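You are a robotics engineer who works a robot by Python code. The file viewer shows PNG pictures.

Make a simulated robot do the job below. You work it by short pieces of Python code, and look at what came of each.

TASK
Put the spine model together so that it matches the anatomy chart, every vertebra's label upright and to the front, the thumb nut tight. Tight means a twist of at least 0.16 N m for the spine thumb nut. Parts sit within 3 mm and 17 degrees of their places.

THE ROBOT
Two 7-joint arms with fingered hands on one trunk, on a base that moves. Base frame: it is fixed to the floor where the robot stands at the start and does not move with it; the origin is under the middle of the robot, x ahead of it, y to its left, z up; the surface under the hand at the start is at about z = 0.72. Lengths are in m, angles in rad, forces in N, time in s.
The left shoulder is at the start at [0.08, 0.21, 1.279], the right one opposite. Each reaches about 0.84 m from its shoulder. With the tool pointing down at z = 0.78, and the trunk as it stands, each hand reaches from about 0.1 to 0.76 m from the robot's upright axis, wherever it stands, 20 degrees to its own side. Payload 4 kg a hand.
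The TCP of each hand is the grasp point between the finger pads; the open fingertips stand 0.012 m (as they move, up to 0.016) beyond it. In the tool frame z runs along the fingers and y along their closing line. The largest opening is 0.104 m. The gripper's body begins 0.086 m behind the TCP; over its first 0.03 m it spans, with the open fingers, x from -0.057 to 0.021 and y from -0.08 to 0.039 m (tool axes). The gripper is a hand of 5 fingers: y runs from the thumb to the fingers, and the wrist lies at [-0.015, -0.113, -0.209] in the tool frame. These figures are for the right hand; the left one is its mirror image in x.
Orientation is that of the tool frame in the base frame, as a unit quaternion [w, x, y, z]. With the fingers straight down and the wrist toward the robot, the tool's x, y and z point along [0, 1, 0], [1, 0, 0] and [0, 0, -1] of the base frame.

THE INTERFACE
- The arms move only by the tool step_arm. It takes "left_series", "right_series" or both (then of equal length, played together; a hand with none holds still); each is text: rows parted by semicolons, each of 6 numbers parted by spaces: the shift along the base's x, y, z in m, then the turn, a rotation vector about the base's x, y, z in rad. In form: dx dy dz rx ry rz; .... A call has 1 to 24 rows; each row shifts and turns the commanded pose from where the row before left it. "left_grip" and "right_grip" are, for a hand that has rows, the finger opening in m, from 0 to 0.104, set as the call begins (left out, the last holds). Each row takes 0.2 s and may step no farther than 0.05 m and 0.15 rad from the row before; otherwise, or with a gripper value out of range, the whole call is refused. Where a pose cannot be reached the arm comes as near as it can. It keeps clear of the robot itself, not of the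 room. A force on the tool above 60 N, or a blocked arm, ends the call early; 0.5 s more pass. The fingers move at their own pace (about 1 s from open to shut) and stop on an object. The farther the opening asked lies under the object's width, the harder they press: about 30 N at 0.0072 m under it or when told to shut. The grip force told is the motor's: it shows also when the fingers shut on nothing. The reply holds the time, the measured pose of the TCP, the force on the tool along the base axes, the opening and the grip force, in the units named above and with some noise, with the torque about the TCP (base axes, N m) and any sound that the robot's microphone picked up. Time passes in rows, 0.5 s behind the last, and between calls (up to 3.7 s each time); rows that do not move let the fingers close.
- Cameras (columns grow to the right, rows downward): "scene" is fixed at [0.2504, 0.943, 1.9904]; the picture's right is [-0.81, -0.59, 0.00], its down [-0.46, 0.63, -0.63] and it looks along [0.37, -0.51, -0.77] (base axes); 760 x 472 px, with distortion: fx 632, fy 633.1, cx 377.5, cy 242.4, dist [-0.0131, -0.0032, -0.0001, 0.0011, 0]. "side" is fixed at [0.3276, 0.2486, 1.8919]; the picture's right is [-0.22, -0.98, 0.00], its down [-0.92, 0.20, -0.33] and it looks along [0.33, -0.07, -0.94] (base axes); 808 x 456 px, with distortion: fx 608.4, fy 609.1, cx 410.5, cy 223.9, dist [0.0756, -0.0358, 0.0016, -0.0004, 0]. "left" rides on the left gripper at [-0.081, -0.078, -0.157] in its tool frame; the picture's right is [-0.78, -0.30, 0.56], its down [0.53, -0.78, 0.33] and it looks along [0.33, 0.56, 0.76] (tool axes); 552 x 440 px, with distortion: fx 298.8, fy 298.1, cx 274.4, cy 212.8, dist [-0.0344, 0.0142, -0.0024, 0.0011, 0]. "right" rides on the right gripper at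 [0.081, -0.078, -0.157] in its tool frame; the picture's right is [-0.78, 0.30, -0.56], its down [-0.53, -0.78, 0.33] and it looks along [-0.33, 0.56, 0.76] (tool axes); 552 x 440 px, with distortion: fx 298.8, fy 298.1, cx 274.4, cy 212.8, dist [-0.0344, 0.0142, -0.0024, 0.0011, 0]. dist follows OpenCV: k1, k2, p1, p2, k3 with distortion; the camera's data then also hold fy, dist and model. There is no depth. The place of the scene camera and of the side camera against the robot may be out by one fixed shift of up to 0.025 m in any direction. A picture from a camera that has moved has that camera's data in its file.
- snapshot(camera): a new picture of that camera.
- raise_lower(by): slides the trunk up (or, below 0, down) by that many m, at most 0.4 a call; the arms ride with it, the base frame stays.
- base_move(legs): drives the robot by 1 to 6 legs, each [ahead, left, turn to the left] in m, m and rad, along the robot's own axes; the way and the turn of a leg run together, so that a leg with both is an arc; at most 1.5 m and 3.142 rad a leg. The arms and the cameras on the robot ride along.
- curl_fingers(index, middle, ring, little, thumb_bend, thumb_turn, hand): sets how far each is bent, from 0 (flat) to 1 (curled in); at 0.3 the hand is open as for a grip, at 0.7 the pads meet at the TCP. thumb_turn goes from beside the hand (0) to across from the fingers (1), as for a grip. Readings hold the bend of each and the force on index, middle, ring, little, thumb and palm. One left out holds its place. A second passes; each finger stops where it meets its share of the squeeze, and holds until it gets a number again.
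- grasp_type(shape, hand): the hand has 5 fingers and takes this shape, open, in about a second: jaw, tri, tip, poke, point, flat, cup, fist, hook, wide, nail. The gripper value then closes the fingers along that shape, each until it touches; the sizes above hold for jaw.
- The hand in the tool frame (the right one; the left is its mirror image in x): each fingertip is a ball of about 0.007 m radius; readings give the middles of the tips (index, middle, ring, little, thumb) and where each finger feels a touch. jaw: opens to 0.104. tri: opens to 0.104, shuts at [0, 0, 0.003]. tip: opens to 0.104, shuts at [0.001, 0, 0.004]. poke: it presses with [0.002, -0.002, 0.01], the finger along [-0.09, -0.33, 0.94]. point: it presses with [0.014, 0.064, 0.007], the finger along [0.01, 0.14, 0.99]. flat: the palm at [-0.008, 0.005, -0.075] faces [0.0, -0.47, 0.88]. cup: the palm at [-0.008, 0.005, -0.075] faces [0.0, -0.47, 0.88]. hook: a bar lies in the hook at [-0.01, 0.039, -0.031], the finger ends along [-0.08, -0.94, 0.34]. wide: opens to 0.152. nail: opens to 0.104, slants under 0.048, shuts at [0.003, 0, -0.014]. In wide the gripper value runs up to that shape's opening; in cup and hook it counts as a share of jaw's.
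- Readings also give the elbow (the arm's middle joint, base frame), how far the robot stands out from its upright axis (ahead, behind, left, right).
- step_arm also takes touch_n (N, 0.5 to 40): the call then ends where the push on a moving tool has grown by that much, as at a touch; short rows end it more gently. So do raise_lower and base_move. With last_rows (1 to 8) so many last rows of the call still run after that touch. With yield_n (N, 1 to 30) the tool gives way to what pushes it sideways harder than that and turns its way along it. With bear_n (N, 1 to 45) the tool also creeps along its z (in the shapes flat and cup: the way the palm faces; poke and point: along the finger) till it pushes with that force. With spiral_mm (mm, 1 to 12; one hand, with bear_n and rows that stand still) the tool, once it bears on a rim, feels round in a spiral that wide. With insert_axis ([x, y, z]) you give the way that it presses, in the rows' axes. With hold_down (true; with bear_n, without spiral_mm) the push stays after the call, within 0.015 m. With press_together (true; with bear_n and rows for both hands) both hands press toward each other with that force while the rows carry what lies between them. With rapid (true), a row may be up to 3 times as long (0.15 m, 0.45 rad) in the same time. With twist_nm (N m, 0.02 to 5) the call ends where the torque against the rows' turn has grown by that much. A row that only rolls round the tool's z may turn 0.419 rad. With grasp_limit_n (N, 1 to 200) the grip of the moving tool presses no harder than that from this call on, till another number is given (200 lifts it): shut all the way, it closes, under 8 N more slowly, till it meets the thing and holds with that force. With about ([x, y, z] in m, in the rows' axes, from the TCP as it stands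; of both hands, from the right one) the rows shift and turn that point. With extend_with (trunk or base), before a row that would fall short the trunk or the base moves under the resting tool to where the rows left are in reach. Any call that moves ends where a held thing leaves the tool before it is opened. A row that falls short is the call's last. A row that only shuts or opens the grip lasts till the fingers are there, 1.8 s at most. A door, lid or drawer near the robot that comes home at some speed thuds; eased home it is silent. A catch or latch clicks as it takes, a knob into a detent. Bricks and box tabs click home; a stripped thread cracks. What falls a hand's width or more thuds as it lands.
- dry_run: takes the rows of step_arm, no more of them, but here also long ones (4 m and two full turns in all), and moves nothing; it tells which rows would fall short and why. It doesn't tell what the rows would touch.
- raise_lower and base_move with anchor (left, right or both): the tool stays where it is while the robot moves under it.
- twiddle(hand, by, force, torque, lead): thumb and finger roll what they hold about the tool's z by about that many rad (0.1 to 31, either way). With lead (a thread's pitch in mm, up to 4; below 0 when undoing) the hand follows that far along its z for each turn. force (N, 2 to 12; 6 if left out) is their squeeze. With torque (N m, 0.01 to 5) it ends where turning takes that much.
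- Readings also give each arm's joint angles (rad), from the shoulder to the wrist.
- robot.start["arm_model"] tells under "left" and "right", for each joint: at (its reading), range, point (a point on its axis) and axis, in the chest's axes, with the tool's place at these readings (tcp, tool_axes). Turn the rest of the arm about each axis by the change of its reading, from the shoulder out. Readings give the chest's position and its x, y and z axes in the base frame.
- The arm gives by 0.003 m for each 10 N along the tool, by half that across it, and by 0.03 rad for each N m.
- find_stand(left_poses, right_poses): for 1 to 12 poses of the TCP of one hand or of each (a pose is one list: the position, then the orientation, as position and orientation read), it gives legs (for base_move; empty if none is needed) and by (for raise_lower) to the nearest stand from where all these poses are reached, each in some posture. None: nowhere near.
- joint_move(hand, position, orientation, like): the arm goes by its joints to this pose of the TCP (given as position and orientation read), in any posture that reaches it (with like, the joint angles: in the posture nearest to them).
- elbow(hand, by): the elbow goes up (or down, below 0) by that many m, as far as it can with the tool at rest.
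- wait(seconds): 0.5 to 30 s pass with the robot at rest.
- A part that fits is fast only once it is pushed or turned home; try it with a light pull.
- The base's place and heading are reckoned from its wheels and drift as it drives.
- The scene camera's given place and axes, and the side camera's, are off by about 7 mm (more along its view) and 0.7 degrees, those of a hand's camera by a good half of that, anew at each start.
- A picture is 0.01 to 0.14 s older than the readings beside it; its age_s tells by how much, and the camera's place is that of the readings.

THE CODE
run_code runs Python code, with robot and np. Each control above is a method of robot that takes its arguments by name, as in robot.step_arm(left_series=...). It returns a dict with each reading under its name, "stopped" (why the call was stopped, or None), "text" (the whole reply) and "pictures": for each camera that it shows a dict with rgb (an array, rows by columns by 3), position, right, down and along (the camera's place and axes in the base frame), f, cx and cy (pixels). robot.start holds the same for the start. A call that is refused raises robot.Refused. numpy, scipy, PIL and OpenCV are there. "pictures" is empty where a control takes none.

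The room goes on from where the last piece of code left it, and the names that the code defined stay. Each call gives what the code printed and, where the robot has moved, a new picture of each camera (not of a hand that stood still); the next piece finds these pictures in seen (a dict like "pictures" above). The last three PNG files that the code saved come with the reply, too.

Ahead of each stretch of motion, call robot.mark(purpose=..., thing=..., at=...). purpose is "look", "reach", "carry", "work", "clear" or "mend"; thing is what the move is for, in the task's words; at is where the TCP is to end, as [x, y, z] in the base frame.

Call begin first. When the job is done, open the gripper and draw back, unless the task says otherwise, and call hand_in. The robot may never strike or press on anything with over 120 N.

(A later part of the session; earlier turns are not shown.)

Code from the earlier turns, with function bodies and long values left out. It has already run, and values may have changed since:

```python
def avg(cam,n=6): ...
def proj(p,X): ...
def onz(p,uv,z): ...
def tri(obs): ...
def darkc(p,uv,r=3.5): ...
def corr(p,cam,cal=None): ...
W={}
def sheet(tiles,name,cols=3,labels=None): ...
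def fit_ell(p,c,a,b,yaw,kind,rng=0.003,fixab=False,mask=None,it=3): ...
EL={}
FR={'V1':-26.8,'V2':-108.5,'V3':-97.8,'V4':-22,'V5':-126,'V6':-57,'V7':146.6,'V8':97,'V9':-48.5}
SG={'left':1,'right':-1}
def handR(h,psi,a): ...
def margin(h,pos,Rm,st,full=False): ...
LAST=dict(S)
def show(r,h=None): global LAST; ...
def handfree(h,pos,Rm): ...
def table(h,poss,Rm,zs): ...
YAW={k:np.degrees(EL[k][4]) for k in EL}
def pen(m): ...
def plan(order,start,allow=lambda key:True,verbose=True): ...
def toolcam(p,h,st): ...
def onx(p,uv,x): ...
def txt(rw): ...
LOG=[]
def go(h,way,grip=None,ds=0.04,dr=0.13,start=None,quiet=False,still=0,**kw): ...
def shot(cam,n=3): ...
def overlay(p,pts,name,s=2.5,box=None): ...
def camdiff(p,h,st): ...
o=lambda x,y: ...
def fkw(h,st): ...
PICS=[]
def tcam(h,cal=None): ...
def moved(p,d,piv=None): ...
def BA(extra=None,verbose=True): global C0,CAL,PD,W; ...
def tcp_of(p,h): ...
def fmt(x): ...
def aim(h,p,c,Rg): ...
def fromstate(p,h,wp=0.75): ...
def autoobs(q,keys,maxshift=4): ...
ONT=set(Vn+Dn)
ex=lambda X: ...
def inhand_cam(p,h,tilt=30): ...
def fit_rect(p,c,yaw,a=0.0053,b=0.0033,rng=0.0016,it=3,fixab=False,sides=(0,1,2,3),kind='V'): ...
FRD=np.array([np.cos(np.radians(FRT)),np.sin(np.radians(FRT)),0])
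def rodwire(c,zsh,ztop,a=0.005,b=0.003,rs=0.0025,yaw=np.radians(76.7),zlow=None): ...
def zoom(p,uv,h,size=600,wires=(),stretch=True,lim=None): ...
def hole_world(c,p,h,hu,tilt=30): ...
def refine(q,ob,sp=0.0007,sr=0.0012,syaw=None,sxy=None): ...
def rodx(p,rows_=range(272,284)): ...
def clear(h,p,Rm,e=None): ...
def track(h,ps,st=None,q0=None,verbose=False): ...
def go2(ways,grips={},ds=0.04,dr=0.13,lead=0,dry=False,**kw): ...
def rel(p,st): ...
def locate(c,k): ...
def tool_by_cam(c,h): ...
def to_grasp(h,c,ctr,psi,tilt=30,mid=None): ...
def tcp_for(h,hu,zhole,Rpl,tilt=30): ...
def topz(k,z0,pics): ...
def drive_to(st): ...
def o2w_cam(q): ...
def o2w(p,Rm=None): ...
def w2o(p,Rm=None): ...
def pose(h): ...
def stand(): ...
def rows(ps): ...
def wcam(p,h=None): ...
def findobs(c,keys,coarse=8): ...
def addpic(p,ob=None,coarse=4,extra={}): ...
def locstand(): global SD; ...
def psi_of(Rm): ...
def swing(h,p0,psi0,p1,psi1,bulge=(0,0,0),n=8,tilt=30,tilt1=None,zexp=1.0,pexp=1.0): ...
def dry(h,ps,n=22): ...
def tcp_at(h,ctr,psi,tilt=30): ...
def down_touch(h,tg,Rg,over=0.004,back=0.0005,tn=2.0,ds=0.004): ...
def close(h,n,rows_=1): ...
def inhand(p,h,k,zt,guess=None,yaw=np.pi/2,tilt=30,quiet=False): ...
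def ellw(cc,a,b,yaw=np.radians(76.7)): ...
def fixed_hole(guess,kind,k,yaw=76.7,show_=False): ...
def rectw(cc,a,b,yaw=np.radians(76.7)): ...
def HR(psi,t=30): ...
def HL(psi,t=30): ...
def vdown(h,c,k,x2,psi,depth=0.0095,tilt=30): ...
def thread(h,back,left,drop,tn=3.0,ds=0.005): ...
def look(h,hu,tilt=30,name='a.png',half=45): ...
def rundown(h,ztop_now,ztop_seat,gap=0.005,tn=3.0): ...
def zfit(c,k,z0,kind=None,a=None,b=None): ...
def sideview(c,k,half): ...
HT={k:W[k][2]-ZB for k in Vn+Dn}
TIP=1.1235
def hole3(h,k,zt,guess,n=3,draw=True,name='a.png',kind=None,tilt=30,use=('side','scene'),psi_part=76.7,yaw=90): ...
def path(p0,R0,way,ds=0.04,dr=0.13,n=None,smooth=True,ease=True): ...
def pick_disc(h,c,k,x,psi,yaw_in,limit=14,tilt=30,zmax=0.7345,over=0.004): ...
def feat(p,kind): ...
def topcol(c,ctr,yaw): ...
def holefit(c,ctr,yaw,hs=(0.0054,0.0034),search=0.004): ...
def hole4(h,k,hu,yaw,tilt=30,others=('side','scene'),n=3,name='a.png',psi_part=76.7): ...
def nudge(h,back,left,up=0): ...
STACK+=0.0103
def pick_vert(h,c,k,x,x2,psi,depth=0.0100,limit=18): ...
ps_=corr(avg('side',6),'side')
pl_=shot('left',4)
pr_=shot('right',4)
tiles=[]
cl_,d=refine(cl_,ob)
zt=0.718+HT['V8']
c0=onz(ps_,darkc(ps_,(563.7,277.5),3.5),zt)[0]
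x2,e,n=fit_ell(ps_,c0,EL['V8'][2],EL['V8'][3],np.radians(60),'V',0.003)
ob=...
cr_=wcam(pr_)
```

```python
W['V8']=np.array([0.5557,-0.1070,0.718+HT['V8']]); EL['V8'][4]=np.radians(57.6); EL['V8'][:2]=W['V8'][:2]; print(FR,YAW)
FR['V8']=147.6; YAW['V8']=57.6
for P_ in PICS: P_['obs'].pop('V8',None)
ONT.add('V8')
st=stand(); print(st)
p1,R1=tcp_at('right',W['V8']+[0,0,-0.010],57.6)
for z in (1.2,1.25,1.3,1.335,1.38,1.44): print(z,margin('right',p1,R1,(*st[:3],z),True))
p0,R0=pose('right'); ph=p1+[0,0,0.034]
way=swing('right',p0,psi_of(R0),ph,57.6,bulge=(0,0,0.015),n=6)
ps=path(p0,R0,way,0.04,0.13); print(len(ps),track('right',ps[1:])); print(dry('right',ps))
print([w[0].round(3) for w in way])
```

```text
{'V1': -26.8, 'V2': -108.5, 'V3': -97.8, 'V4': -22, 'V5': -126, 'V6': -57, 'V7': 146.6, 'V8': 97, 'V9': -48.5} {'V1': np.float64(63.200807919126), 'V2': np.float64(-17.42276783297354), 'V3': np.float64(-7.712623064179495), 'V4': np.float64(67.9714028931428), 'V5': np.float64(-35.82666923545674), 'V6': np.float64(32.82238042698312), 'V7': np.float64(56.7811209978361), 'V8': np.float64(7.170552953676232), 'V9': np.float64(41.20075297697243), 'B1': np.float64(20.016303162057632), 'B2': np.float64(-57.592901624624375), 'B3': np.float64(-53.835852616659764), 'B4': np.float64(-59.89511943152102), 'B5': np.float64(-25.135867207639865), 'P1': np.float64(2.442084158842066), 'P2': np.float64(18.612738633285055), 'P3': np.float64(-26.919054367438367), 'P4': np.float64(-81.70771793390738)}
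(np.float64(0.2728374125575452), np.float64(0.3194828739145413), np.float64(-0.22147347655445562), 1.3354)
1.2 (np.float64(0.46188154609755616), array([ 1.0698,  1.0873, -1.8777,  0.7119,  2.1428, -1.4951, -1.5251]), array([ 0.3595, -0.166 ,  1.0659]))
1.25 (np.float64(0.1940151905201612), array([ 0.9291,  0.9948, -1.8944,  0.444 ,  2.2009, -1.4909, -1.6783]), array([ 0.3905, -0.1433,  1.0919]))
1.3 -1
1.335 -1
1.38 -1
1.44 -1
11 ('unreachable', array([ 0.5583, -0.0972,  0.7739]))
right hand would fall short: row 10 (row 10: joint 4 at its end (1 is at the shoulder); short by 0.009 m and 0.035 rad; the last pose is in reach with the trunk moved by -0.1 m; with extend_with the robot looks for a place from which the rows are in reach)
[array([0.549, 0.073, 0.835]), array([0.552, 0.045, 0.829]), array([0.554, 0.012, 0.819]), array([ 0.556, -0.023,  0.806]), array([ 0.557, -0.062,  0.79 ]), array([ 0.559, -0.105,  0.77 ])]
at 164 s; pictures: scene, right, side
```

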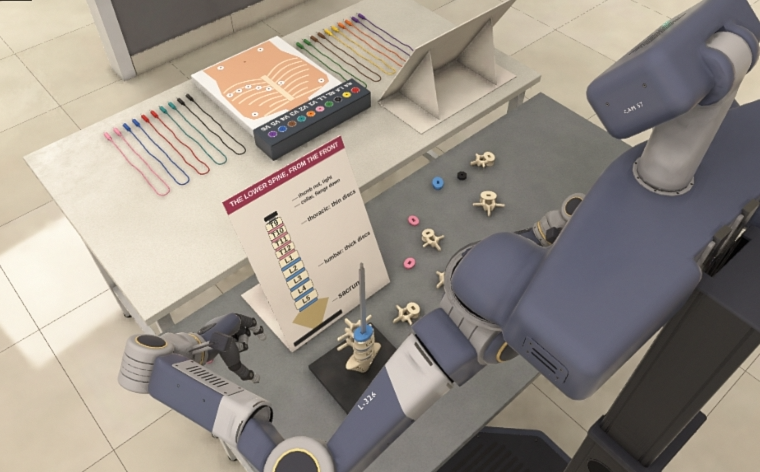

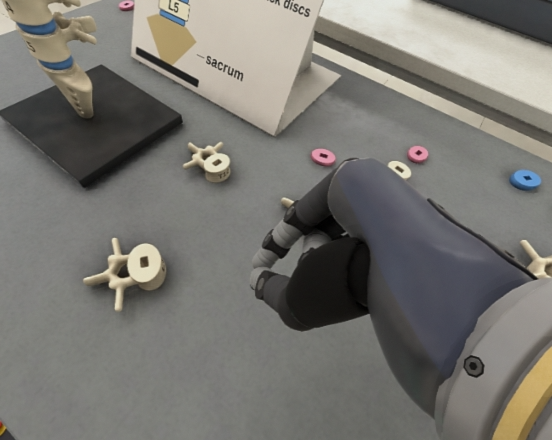

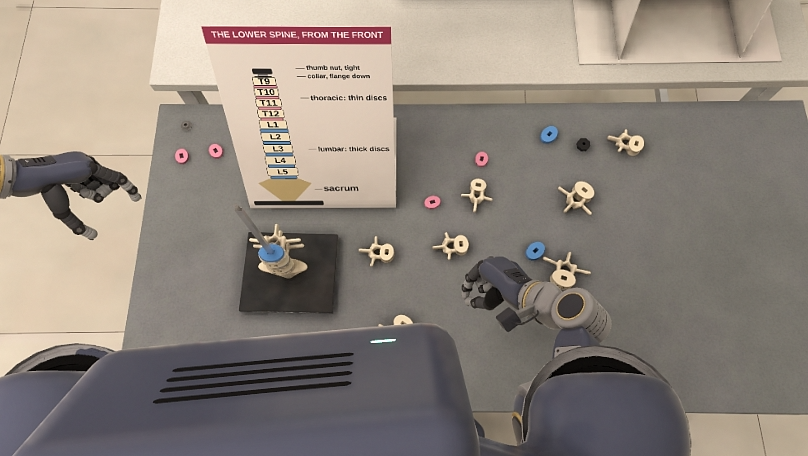

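```python
for zc in (1.2,1.18):
    dz=LAST['chest position'][2]-zc
    way=swing('right',p0,psi_of(R0),ph+[0,0,dz],57.6,n=6)
    ps=path(p0,R0,way,0.04,0.13); tr=track('right',ps[1:]); print(len(ps),tr); print(dry('right',ps))
    q1=tr[1]
    print('down',track('right',[(ph+[0,0,-z],R1) for z in(0,0.017,0.034)],(*st[:3],zc),q1))
    pa=p1+[0,0,1.44-zc]; hu=np.array([-0.003,-0.002,0.006]); Rpl=HR(76.7); pb=tcp_for('right',hu,TIP+0.006+HT['V8'],Rpl)
    way2=swing('right',pa,57.6,pb,76.7,n=8,zexp=2.5)
    ps2=path(pa,R1,way2,0.04,0.13); print('carry',len(ps2),track('right',ps2[1:],(*st[:3],1.44),q1,verbose=(zc==1.2)))
```

```text
11 ('margin 0.01 jump 0.53', array([ 0.93,  0.7 , -0.59,  0.84,  0.99, -1.99, -1.45]), 'rod,chart,table', array([0.321, 0.226, 0.118]))
every row is in reach
down ('margin 0.02 jump 0.08', array([ 0.95,  0.73, -0.74,  0.71,  1.08, -1.87, -1.51]), 'rod,chart,table', array([0.482, 0.3  , 0.014]))
[ 0.561 -0.096  0.983] [ 0.93  0.69 -0.68  0.78  1.03 -1.9  -1.48] [ 0.37 -0.07  1.2 ] [0.472 0.347 0.261]
[ 0.565 -0.076  0.998] [ 0.95  0.66 -0.72  0.9   1.07 -1.93 -1.39] [ 0.36 -0.07  1.19] [0.451 0.336 0.276]
[ 0.572 -0.045  1.02 ] [ 0.96  0.62 -0.78  1.06  1.12 -1.95 -1.26] [ 0.35 -0.06  1.19] [0.419 0.32  0.298]
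[ 0.579 -0.012  1.041] [ 0.95  0.6  -0.83  1.18  1.18 -1.96 -1.14] [ 0.35 -0.05  1.18] [0.385 0.304 0.318]
[0.587 0.021 1.06 ] [ 0.97  0.62 -0.96  1.29  1.28 -1.91 -1.01] [ 0.35 -0.06  1.19] [0.351 0.287 0.337]
[0.595 0.055 1.077] [ 0.95  0.65 -1.06  1.37  1.37 -1.85 -0.89] [ 0.35 -0.07  1.2 ] [0.316 0.272 0.355]
[0.603 0.089 1.093] [ 0.94  0.74 -1.22  1.43  1.51 -1.72 -0.78] [ 0.37 -0.09  1.21] [0.28 0.26 0.37]
[0.611 0.125 1.106] [ 0.87  0.8  -1.28  1.46  1.57 -1.64 -0.69] [ 0.38 -0.1   1.23] [0.243 0.251 0.384]
[0.619 0.161 1.118] [ 0.76  0.82 -1.26  1.48  1.58 -1.6  -0.61] [ 0.41 -0.09  1.23] [0.205 0.245 0.395]
[0.628 0.198 1.127] [ 0.63  0.84 -1.23  1.47  1.58 -1.56 -0.54] [ 0.43 -0.08  1.23] [0.168 0.244 0.405]
[0.636 0.235 1.135] [ 0.5   0.86 -1.2   1.44  1.57 -1.52 -0.49] [ 0.46 -0.06  1.24] [0.131 0.245 0.412]
[0.645 0.273 1.14 ] [ 0.36  0.89 -1.16  1.38  1.57 -1.48 -0.45] [ 0.48 -0.04  1.24] [0.095 0.246 0.418]
[0.654 0.31  1.144] [ 0.22  0.92 -1.12  1.31  1.56 -1.45 -0.43] [ 0.51 -0.02  1.25] [0.06  0.244 0.422]
[0.663 0.348 1.147] [ 0.08  0.96 -1.08  1.21  1.56 -1.42 -0.43] [0.53 0.01 1.26] [0.032 0.243 0.424]
[0.672 0.386 1.148] [-0.06  1.   -1.03  1.09  1.56 -1.39 -0.44] [0.54 0.04 1.27] [0.023 0.241 0.426]
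[0.678 0.409 1.148] [-0.15  1.03 -1.    1.    1.57 -1.38 -0.46] [0.55 0.06 1.28] [0.033 0.24  0.426]
[0.68  0.418 1.148] [-0.19  1.04 -0.99  0.96  1.57 -1.38 -0.47] [0.56 0.07 1.28] [0.037 0.239 0.426]
carry 18 ('margin 0.05 jump 0.16', array([-0.19,  1.04, -0.99,  0.96,  1.57, -1.38, -0.47]), 'rod,chart,table', array([0.023, 0.239, 0.261]))
11 ('margin 0.00 jump 0.62', array([ 1.02,  0.74, -0.78,  0.91,  1.15, -1.98, -1.36]), 'rod,chart,table', array([0.321, 0.226, 0.119]))
every row is in reach
down ('margin 0.03 jump 0.08', array([ 1.03,  0.77, -0.93,  0.79,  1.24, -1.86, -1.43]), 'rod,chart,table', array([0.482, 0.3  , 0.014]))
carry 18 ('margin 0.10 jump 0.17', array([-0.17,  1.07, -1.06,  0.96,  1.63, -1.34, -0.47]), 'rod,chart,table', array([0.024, 0.239, 0.28 ]))
at 164 s; pictures: scene, side
```

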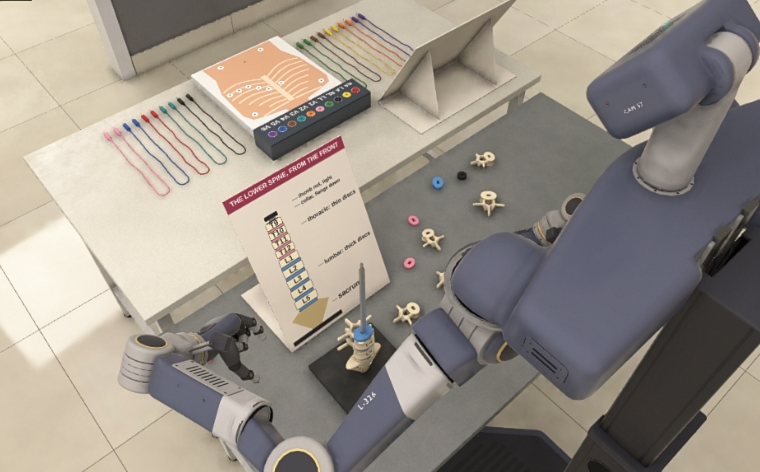

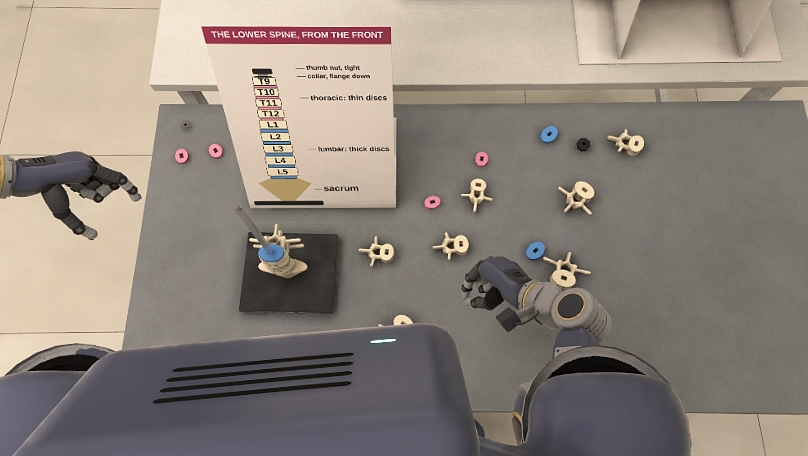

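```python
robot.mark(purpose='mend',thing='vertebra L3',at=[float(v) for v in p1])
dz=LAST['chest position'][2]-1.2
way=swing('right',p0,psi_of(R0),ph+[0,0,dz],57.6,n=6)
r=go('right',way,grip=0.07)
if not r['stopped']:
    pp,RR=pose('right'); print(pp-(ph+[0,0,dz]),psi_of(RR))
    r=robot.raise_lower(by=float(ph[2]-pp[2])); show(r,'right')
    p_=shot('right',3); print(addpic(p_).keys()); c=locstand(); x,x2=locate(c,'V8')
    sheet([zoom(c,proj(c,W['V8'])[0],60)],'a.png',1)
```

```text
t 167.6 stopped: None | base [0.2741, 0.3197, -0.216] chest z 1.3368
  right [0.5617, -0.1048, 0.9054] [-0.248, 0.267, 0.928, 0.073] F [-1.0, 0.1, 0.0] T [0.01, 0.01, 0.01] w 0.0723 g 0.1 ff [0.0, 0.0, 0.1, 0.0, 0.1, 0.1] q [0.899, 0.679, -0.499, 0.841, 0.92, -2.012, -1.475]
[-0.0004 -0.0013 -0.0002] 57.53678840076823
t 169.8 stopped: None | base [0.2741, 0.3197, -0.216] chest z 1.2026
  right [0.5615, -0.105, 0.7713] [-0.248, 0.268, 0.928, 0.073] F [-0.1, 1.0, -0.4] T [0.0, 0.02, -0.03] w 0.0723 g 0.0 ff [0.1, 0.0, 0.1, 0.0, 0.1, 0.0] q [0.897, 0.681, -0.499, 0.84, 0.92, -2.012, -1.475]
dict_keys(['V2', 'P3', 'V8', 'P4', 'V3', 'V4', 'V9'])
drift [-0.0006 -0.0025 -0.0053] last pic [ 0.0006 -0.     -0.      0.0006 -0.0005 -0.0003] ['V2', 'P3', 'V8', 'P4', 'V3', 'V4', 'V9'] rms 0.50
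V8 hole (0.5557 -0.1069) 11.4 x 7.5 yaw 57.6 | ell (0.5557 -0.1072) 45.2 x 33.3 yaw 58.3 map [ 0.5557 -0.107   0.7429]
at 170 s; pictures: scene, right, left, side, a.png
```

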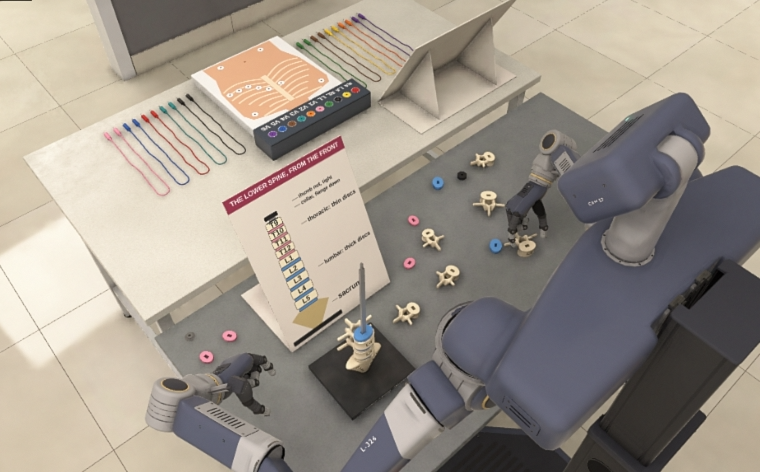

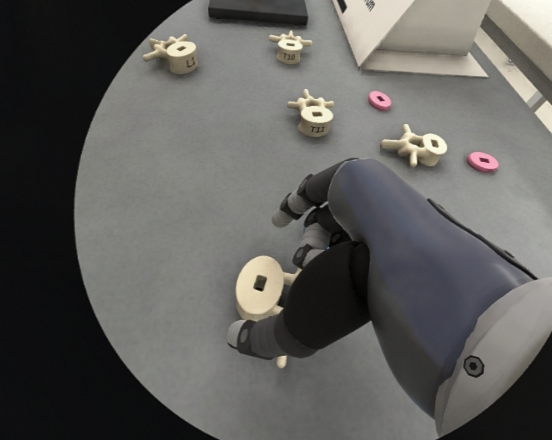

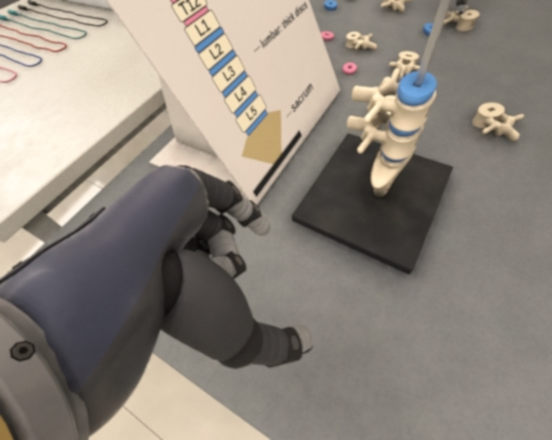

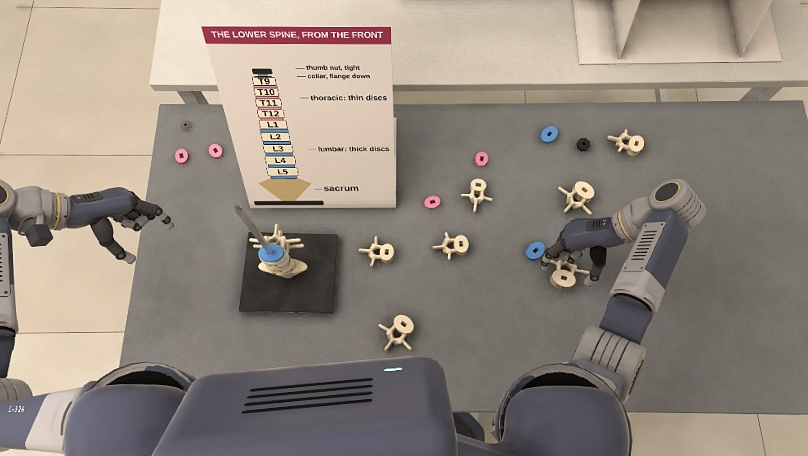

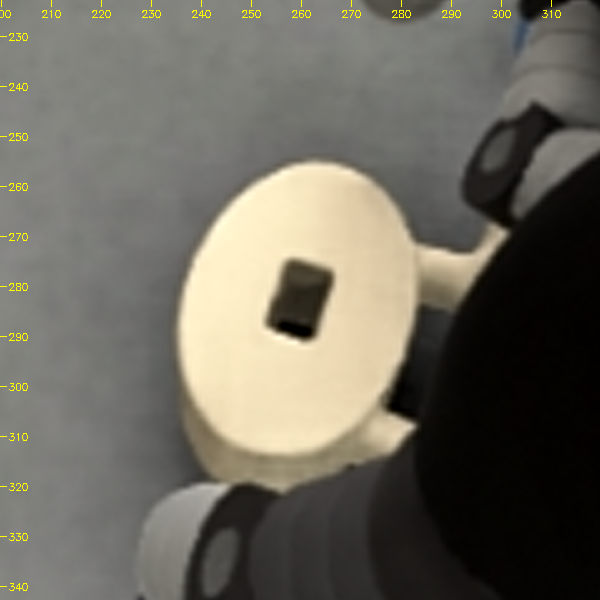

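```python
def aimpose(h,c,ctr,psi,hu,tilt=30):
    t,Rt=tool_by_cam(c,h); Rg=handR(h,psi,tilt); Ru=handR(h,90,tilt); p,Rm=pose(h)
    return p+(np.array(ctr)-Rg@Ru.T@np.array(hu)-t),Rg@Rt.T@Rm
def vdown2(h,c,k,xy,psi,aim=(0.003,-0.002),zt=0.0065,tilt=30):
    tg,Rg=aimpose(h,c,[xy[0],xy[1],W[k][2]],psi,[aim[0]*SG[h],aim[1],zt],tilt); p0=pose(h)[0]
    r=go(h,[(np.r_[tg[:2],p0[2]-0.011],Rg),(tg,Rg)],ds=0.005,touch_n=2.5); print('target',tg,'at',pose(h)[0])
    p_=shot(h,3); zt=W[k][2]-r[h+'_position'][2]; x,x2=inhand(p_,h,k,zt,tilt=tilt); return r,p_,(x+x2)/2,zt
r,pa_,xx,zt=vdown2('right',c,'V8',(x+x2)/2,57.9)
ps_=corr(avg('side',6),'side'); pc_=corr(avg('scene',6),'scene')
sheet([zoom(pa_,(270,275),70),zoom(ps_,proj(ps_,W['V8'])[0],22),zoom(pc_,proj(pc_,W['V8'])[0],18)],'a.png',3)
```

```text
t 171.5 stopped: None | base [0.2741, 0.3197, -0.216] chest z 1.2025
  right [0.5614, -0.1043, 0.7351] [-0.25, 0.264, 0.929, 0.072] F [0.0, -0.2, -0.8] T [0.0, 0.0, -0.01] w 0.0723 g 0.0 ff [0.1, 0.0, 0.0, 0.1, 0.0, 0.0] q [0.869, 0.693, -0.511, 0.695, 0.899, -1.918, -1.566]
target [ 0.5587 -0.1071  0.7364] at [ 0.5581 -0.1062  0.7351]
in hand: hole (-0.0018 -0.0015) 11.6 x 7.6 yaw 90.6 | ell (-0.0017 -0.0018) 45.4 x 33.1 yaw 90.3 (45.7 x 33.7)
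at 172 s; pictures: scene, right, side, a.png
```

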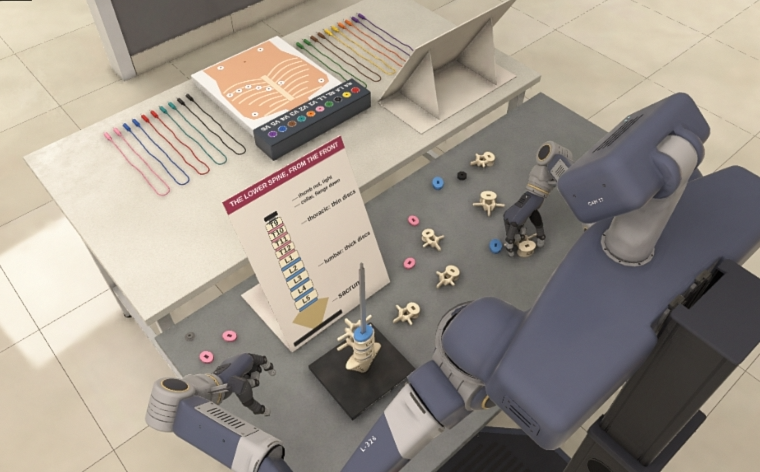

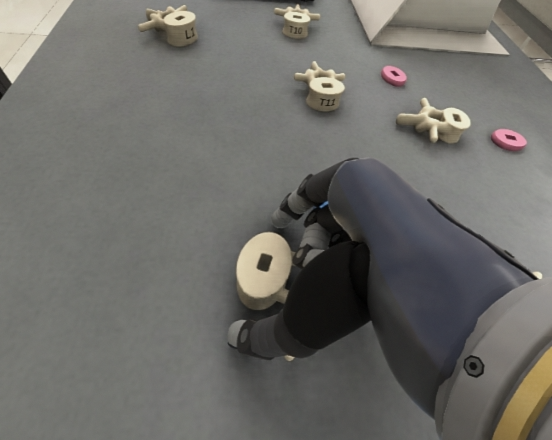

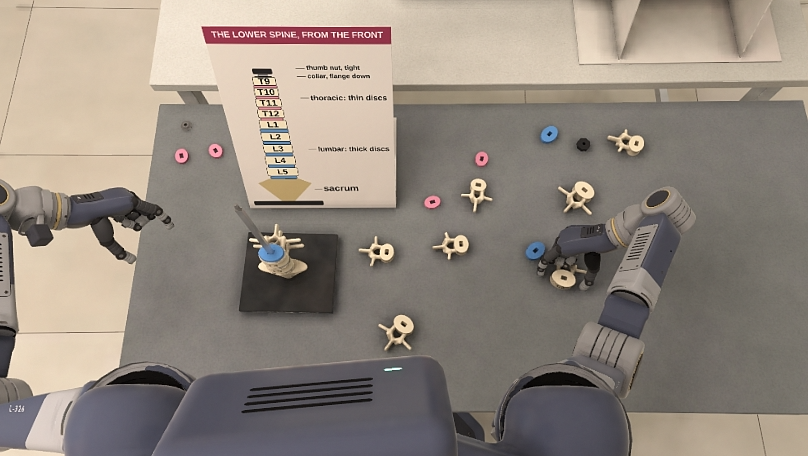

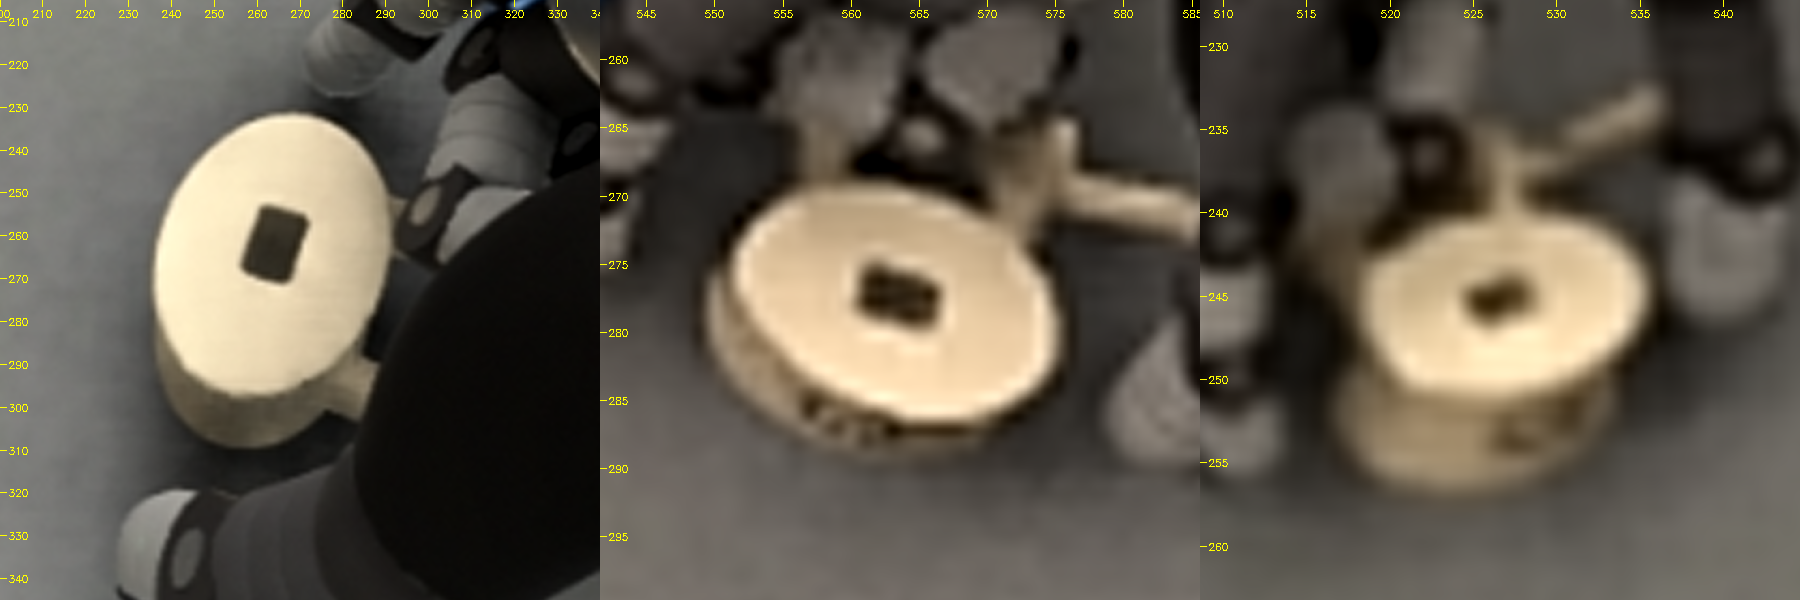

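```python
def close_shift(h,xx,aimx,limit,up=0.0,rows_=5,tilt=30):
    p,Rm=pose(h); Ru=handR(h,90,tilt); d=Rm@Ru.T@np.array([xx[0]-aimx*SG[h],0,up])
    rw=rows([(p,Rm),(p+d,Rm)])+[np.zeros(6)]*rows_
    r=robot.step_arm(**{h+'_series':txt(rw),h+'_grip':0.0},grasp_limit_n=limit); show(r,h); return r
r=close_shift('right',xx,0.003,7,up=0.0008)
zt=W['V8'][2]-r['right_position'][2]; pb_=shot('right',3); x,x2=inhand(pb_,'right','V8',zt); print(zt,r['right_fingertips'],r.get('right_touch'))
sheet([zoom(pa_,(270,275),70),zoom(pb_,(270,275),70)],'a.png',2)
```

```text
t 173.2 stopped: None | base [0.2741, 0.3197, -0.216] chest z 1.2025
  right [0.5651, -0.1052, 0.735] [-0.249, 0.263, 0.929, 0.072] F [-1.3, 0.1, 1.0] T [-0.01, -0.01, -0.01] w 0.0396 g 6.7 ff [2.5, 0.0, 0.1, 0.0, 2.5, 0.0] q [0.862, 0.698, -0.51, 0.689, 0.902, -1.915, -1.566]
   right_touch [[0.0008, 0.0177, 0.0047], None, None, None, [0.0008, -0.0272, 0.0036]]
in hand: hole (-0.0038 -0.0040) 11.4 x 7.5 yaw 90.9 | ell (-0.0038 -0.0043) 44.9 x 33.1 yaw 90.4 (45.7 x 33.7)
0.007933576116814889 [[0.0005, 0.0243, 0.0038], [-0.0082, -0.004, -0.048], [-0.0253, -0.0068, -0.0561], [-0.0358, -0.0083, -0.0618], [-0.0001, -0.0338, 0.0027]] [[0.0008, 0.0177, 0.0047], None, None, None, [0.0008, -0.0272, 0.0036]]
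at 173 s; pictures: scene, right, side, a.png
```

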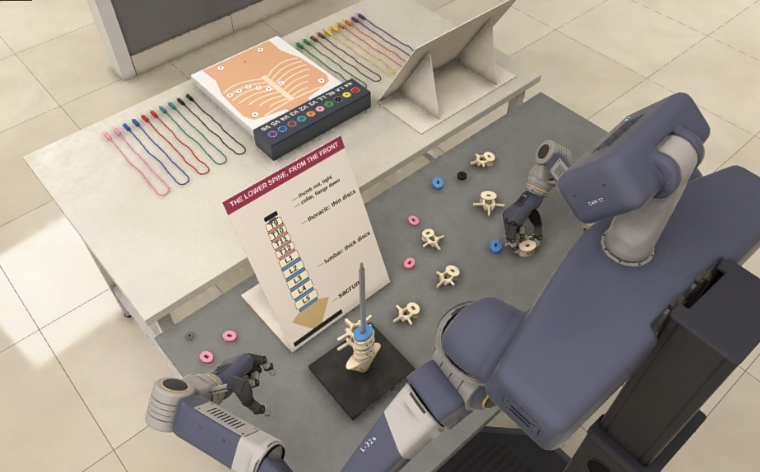

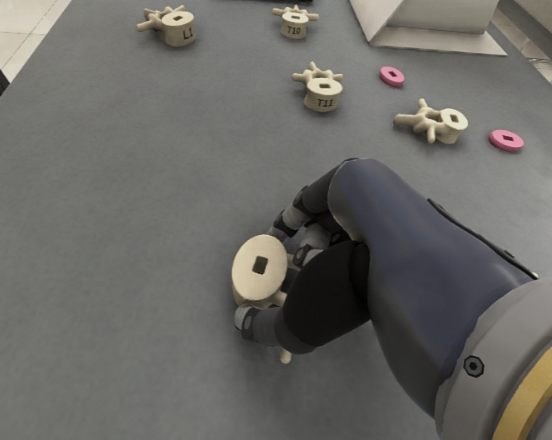

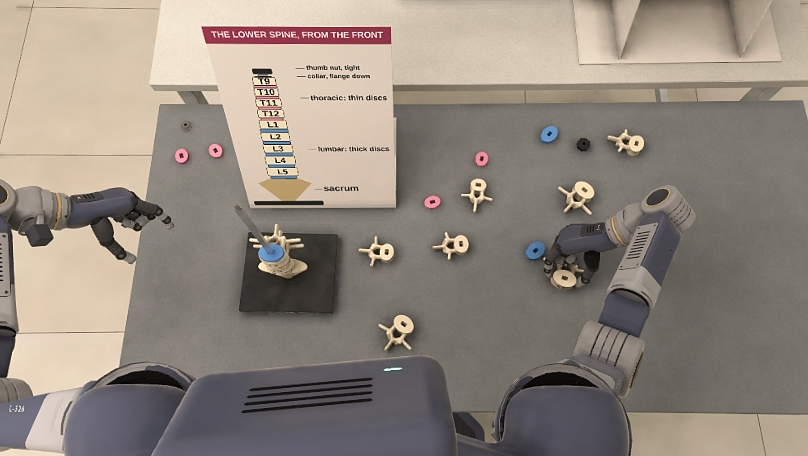

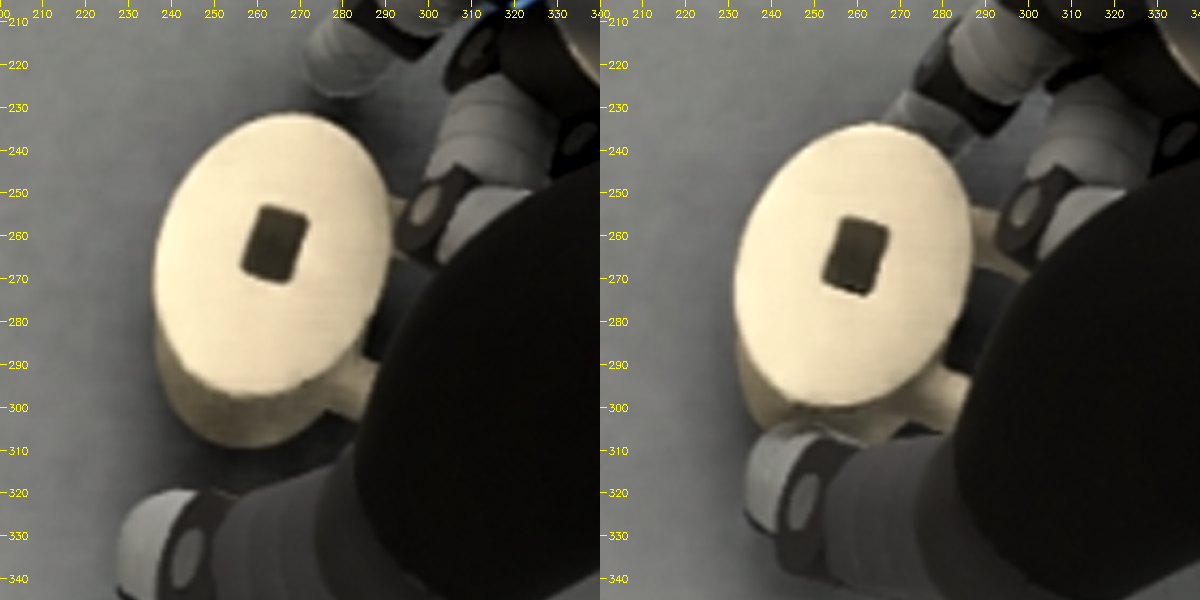

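```python
robot.mark(purpose='carry',thing='vertebra L3',at=[float(v) for v in tcp_for('right',np.array([-0.0038,-0.004,zt]),STACK+HT['V8'],HR(76.7))])
r=robot.raise_lower(by=0.02); show(r,'right')
pc2=shot('right',3); x,x2=inhand(pc2,'right','V8',zt); print(r['right_fingertips'][0],r['right_fingertips'][4])
sheet([zoom(pb_,(270,275),70),zoom(pc2,(270,275),70)],'a.png',2)
```

```text
t 174.1 stopped: None | base [0.2741, 0.3197, -0.216] chest z 1.2214
  right [0.563, -0.105, 0.7562] [-0.249, 0.263, 0.929, 0.071] F [0.5, 0.0, 0.3] T [-0.02, -0.01, 0.03] w 0.0371 g 7.0 ff [6.7, 0.1, 0.0, 0.0, 6.7, 0.1] q [0.864, 0.698, -0.51, 0.689, 0.901, -1.915, -1.566]
   right_touch [[0.0003, 0.0186, 0.0052], None, None, None, [0.001, -0.0274, 0.0029]]
in hand: hole (-0.0036 -0.0037) 11.5 x 7.5 yaw 90.9 | ell (-0.0036 -0.0040) 45.1 x 33.0 yaw 91.9 (45.7 x 33.7)
[-0.0003, 0.0225, 0.0041] [0.0, -0.0319, 0.0026]
at 174 s; pictures: scene, right, left, side, a.png
```

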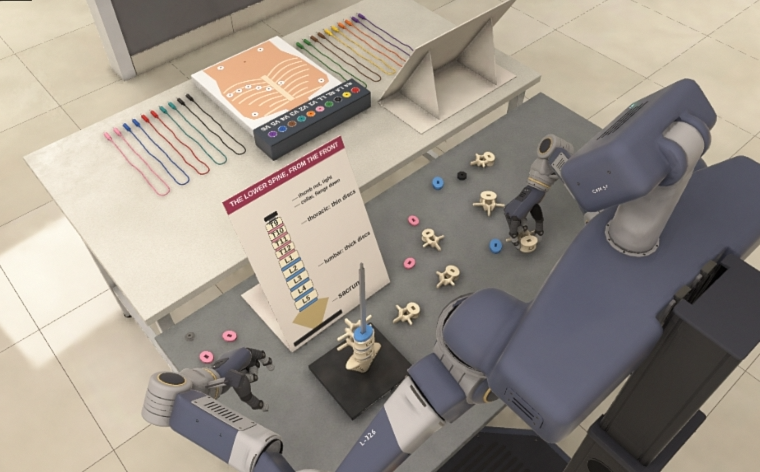

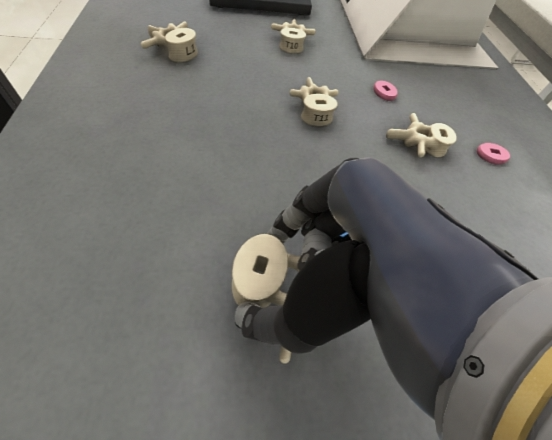

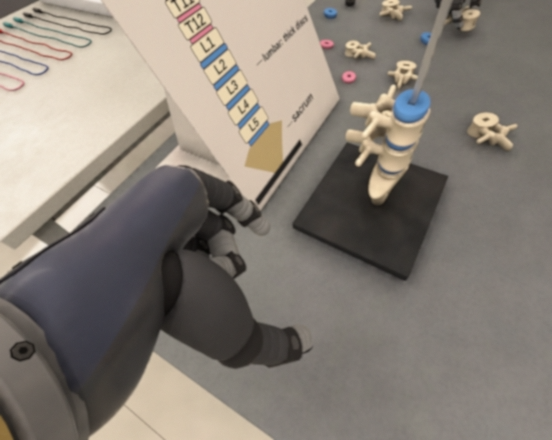

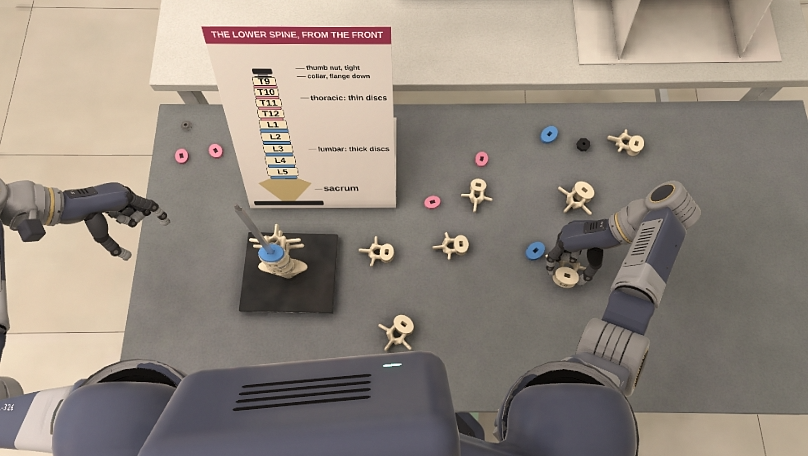

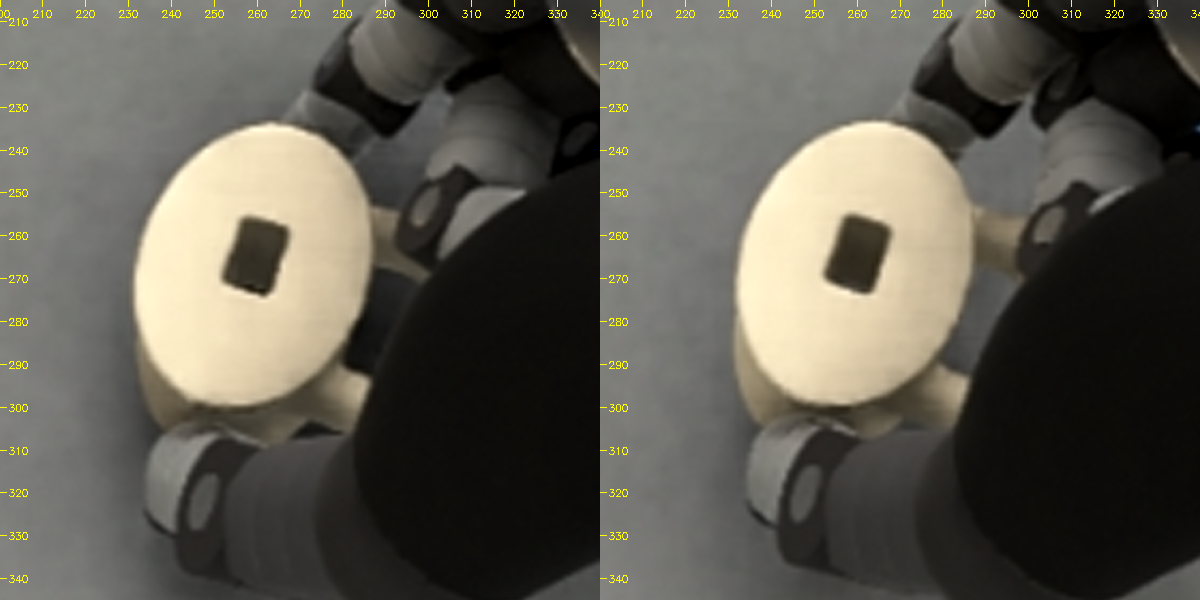

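```python
h='right'; k='V8'; hu=np.array([-0.0036,-0.0038,zt]); Rpl=HR(76.7-1.0)
r=robot.raise_lower(by=float(1.44-LAST['chest position'][2])); show(r,h)
if not r['stopped']:
    p_=shot(h,2); x,x2=inhand(p_,h,k,zt); hu[:2]=(x+x2)[:2]/2
    ONT.discard('V8')
    pa,Ra=pose(h); pb=tcp_for(h,hu,TIP+0.006+HT[k],Rpl)
    way2=swing(h,pa,psi_of(Ra),pb,75.7,n=8,zexp=2.5,bulge=(0,0,0.008))
    if abs(hu[0]+0.0036)<0.0012:
        r=go(h,way2)
        if not r['stopped']: H=hole4(h,k,hu,91,others=('side','scene','left'))
```

```text
t 177.4 stopped: None | base [0.2741, 0.3197, -0.216] chest z 1.4405
  right [0.5645, -0.1046, 0.9746] [-0.249, 0.263, 0.929, 0.071] F [-0.3, -0.2, -0.5] T [-0.04, 0.02, -0.03] w 0.0369 g 7.1 ff [6.6, 0.0, 0.1, 0.1, 6.7, 0.0] q [0.866, 0.7, -0.517, 0.689, 0.906, -1.915, -1.566]
   right_touch [[0.0001, 0.0197, 0.0048], None, None, None, [0.0004, -0.0256, 0.0046]]
in hand: hole (-0.0036 -0.0036) 11.3 x 7.5 yaw 90.8 | ell (-0.0036 -0.0039) 45.1 x 32.8 yaw 91.9 (45.7 x 33.7)
t 181.6 stopped: None | base [0.2741, 0.3197, -0.216] chest z 1.4407
  right [0.6817, 0.4199, 1.1448] [-0.256, 0.12, 0.959, 0.031] F [-0.3, 0.0, -0.5] T [-0.05, -0.02, 0.03] w 0.0368 g 7.1 ff [6.5, 0.0, 0.1, 0.1, 6.5, 0.0] q [-0.188, 0.991, -0.929, 1.011, 1.487, -1.391, -0.44]
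   right_touch [[0.0006, 0.0177, 0.004], None, None, None, [0.0017, -0.0264, 0.0044]]
in hand (-0.0029 -0.0040) 11.8 x 8.1 yaw 90.7 e0.08 | by hand cam: back,left [ 1.  -2.3] z 1.1528 yaw off -0.6 []
    side [ 1.1 -0.7] score 80 e0.09
    scene [ 0.2 -1.3] score 78 e0.09
    left [ 0.8 -2.3] score 86 e0.12
ALL back,left [ 0.8 -1.5] z 1.1530
at 182 s; pictures: scene, right, left, side
```

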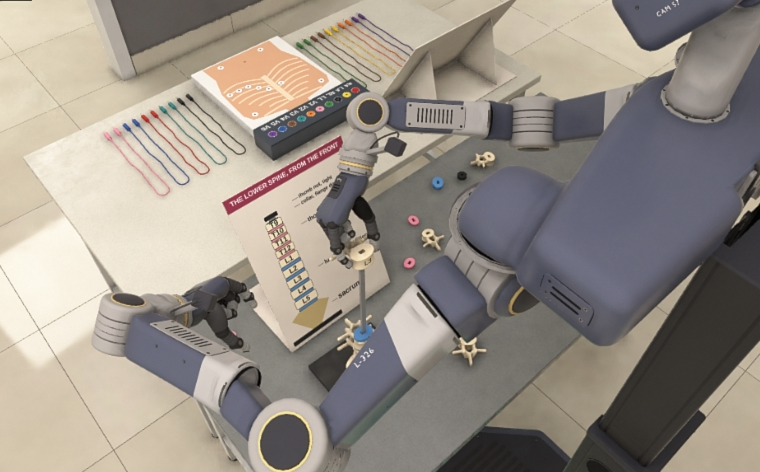

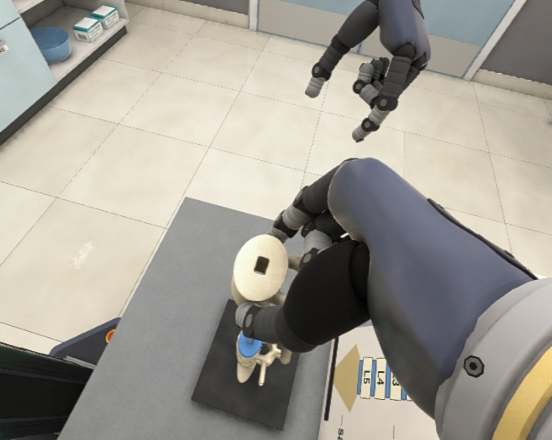

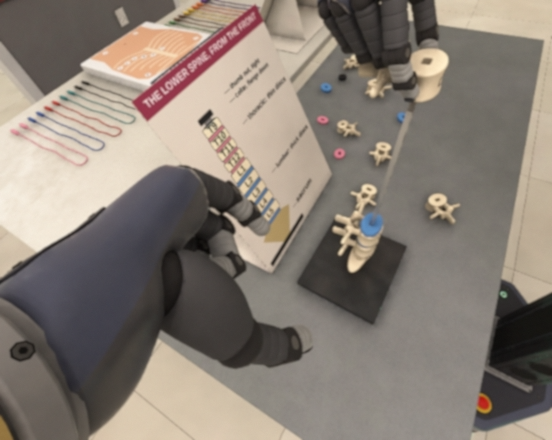

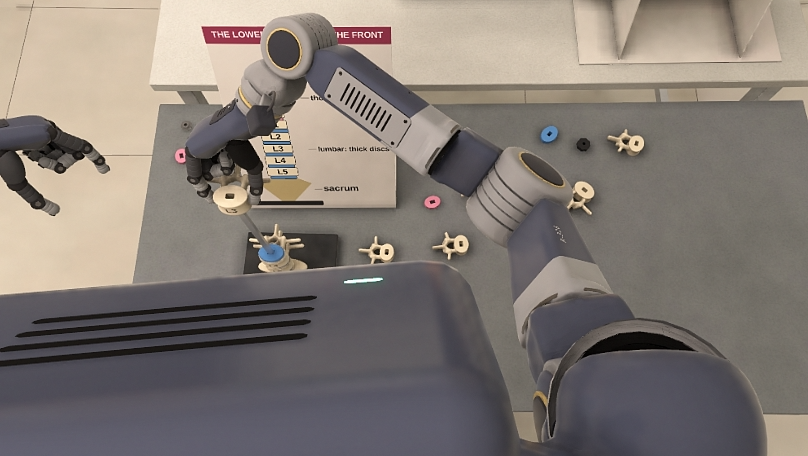

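```python
ps_=corr(avg('side',8),'side'); pc_=corr(avg('scene',8),'scene'); pl_=wcam(shot('left',4)); pr_=shot('right',3)
X=H['X']+FRD*0.012+[0,0,-0.01]
inhand(pr_,'right','V8',zt)
sheet([zoom(ps_,proj(ps_,X)[0],26),zoom(pc_,proj(pc_,X)[0],20),zoom(pl_,proj(pl_,X)[0],40)],'b.png',3)
```

```text
in hand: hole (-0.0029 -0.0041) 11.7 x 7.4 yaw 91.4 | ell (-0.0031 -0.0043) 45.2 x 32.9 yaw 93.2 (45.7 x 33.7)
at 182 s; pictures: b.png
```

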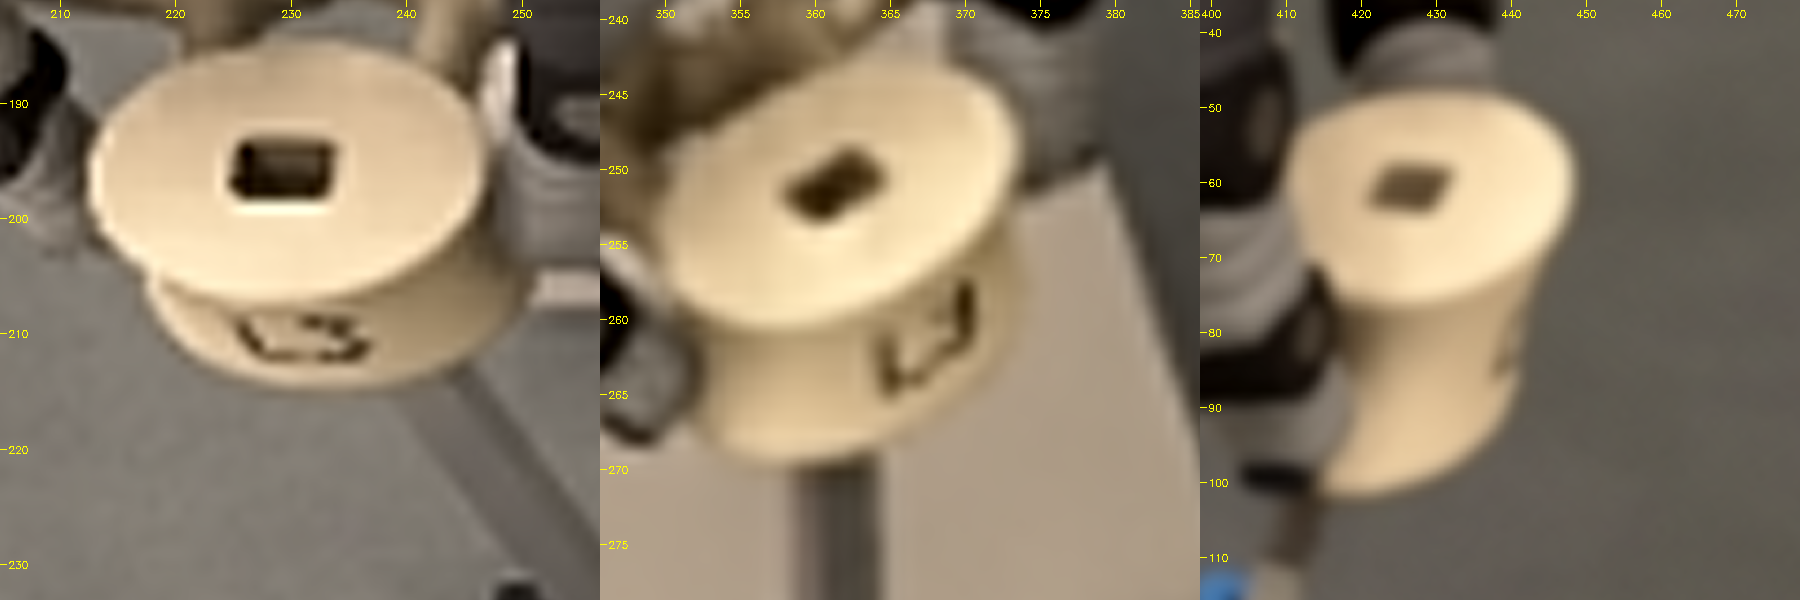

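```python
sheet([zoom(pc2,(275,300),80,stretch=False),zoom(pr_,(275,300),80,stretch=False),zoom(pc2,(285,355),20),zoom(pr_,(285,355),20),zoom(pc2,(285,275),25),zoom(pr_,(285,275),25)],'b.png',2)
```

```text
at 182 s; pictures: b.png
```

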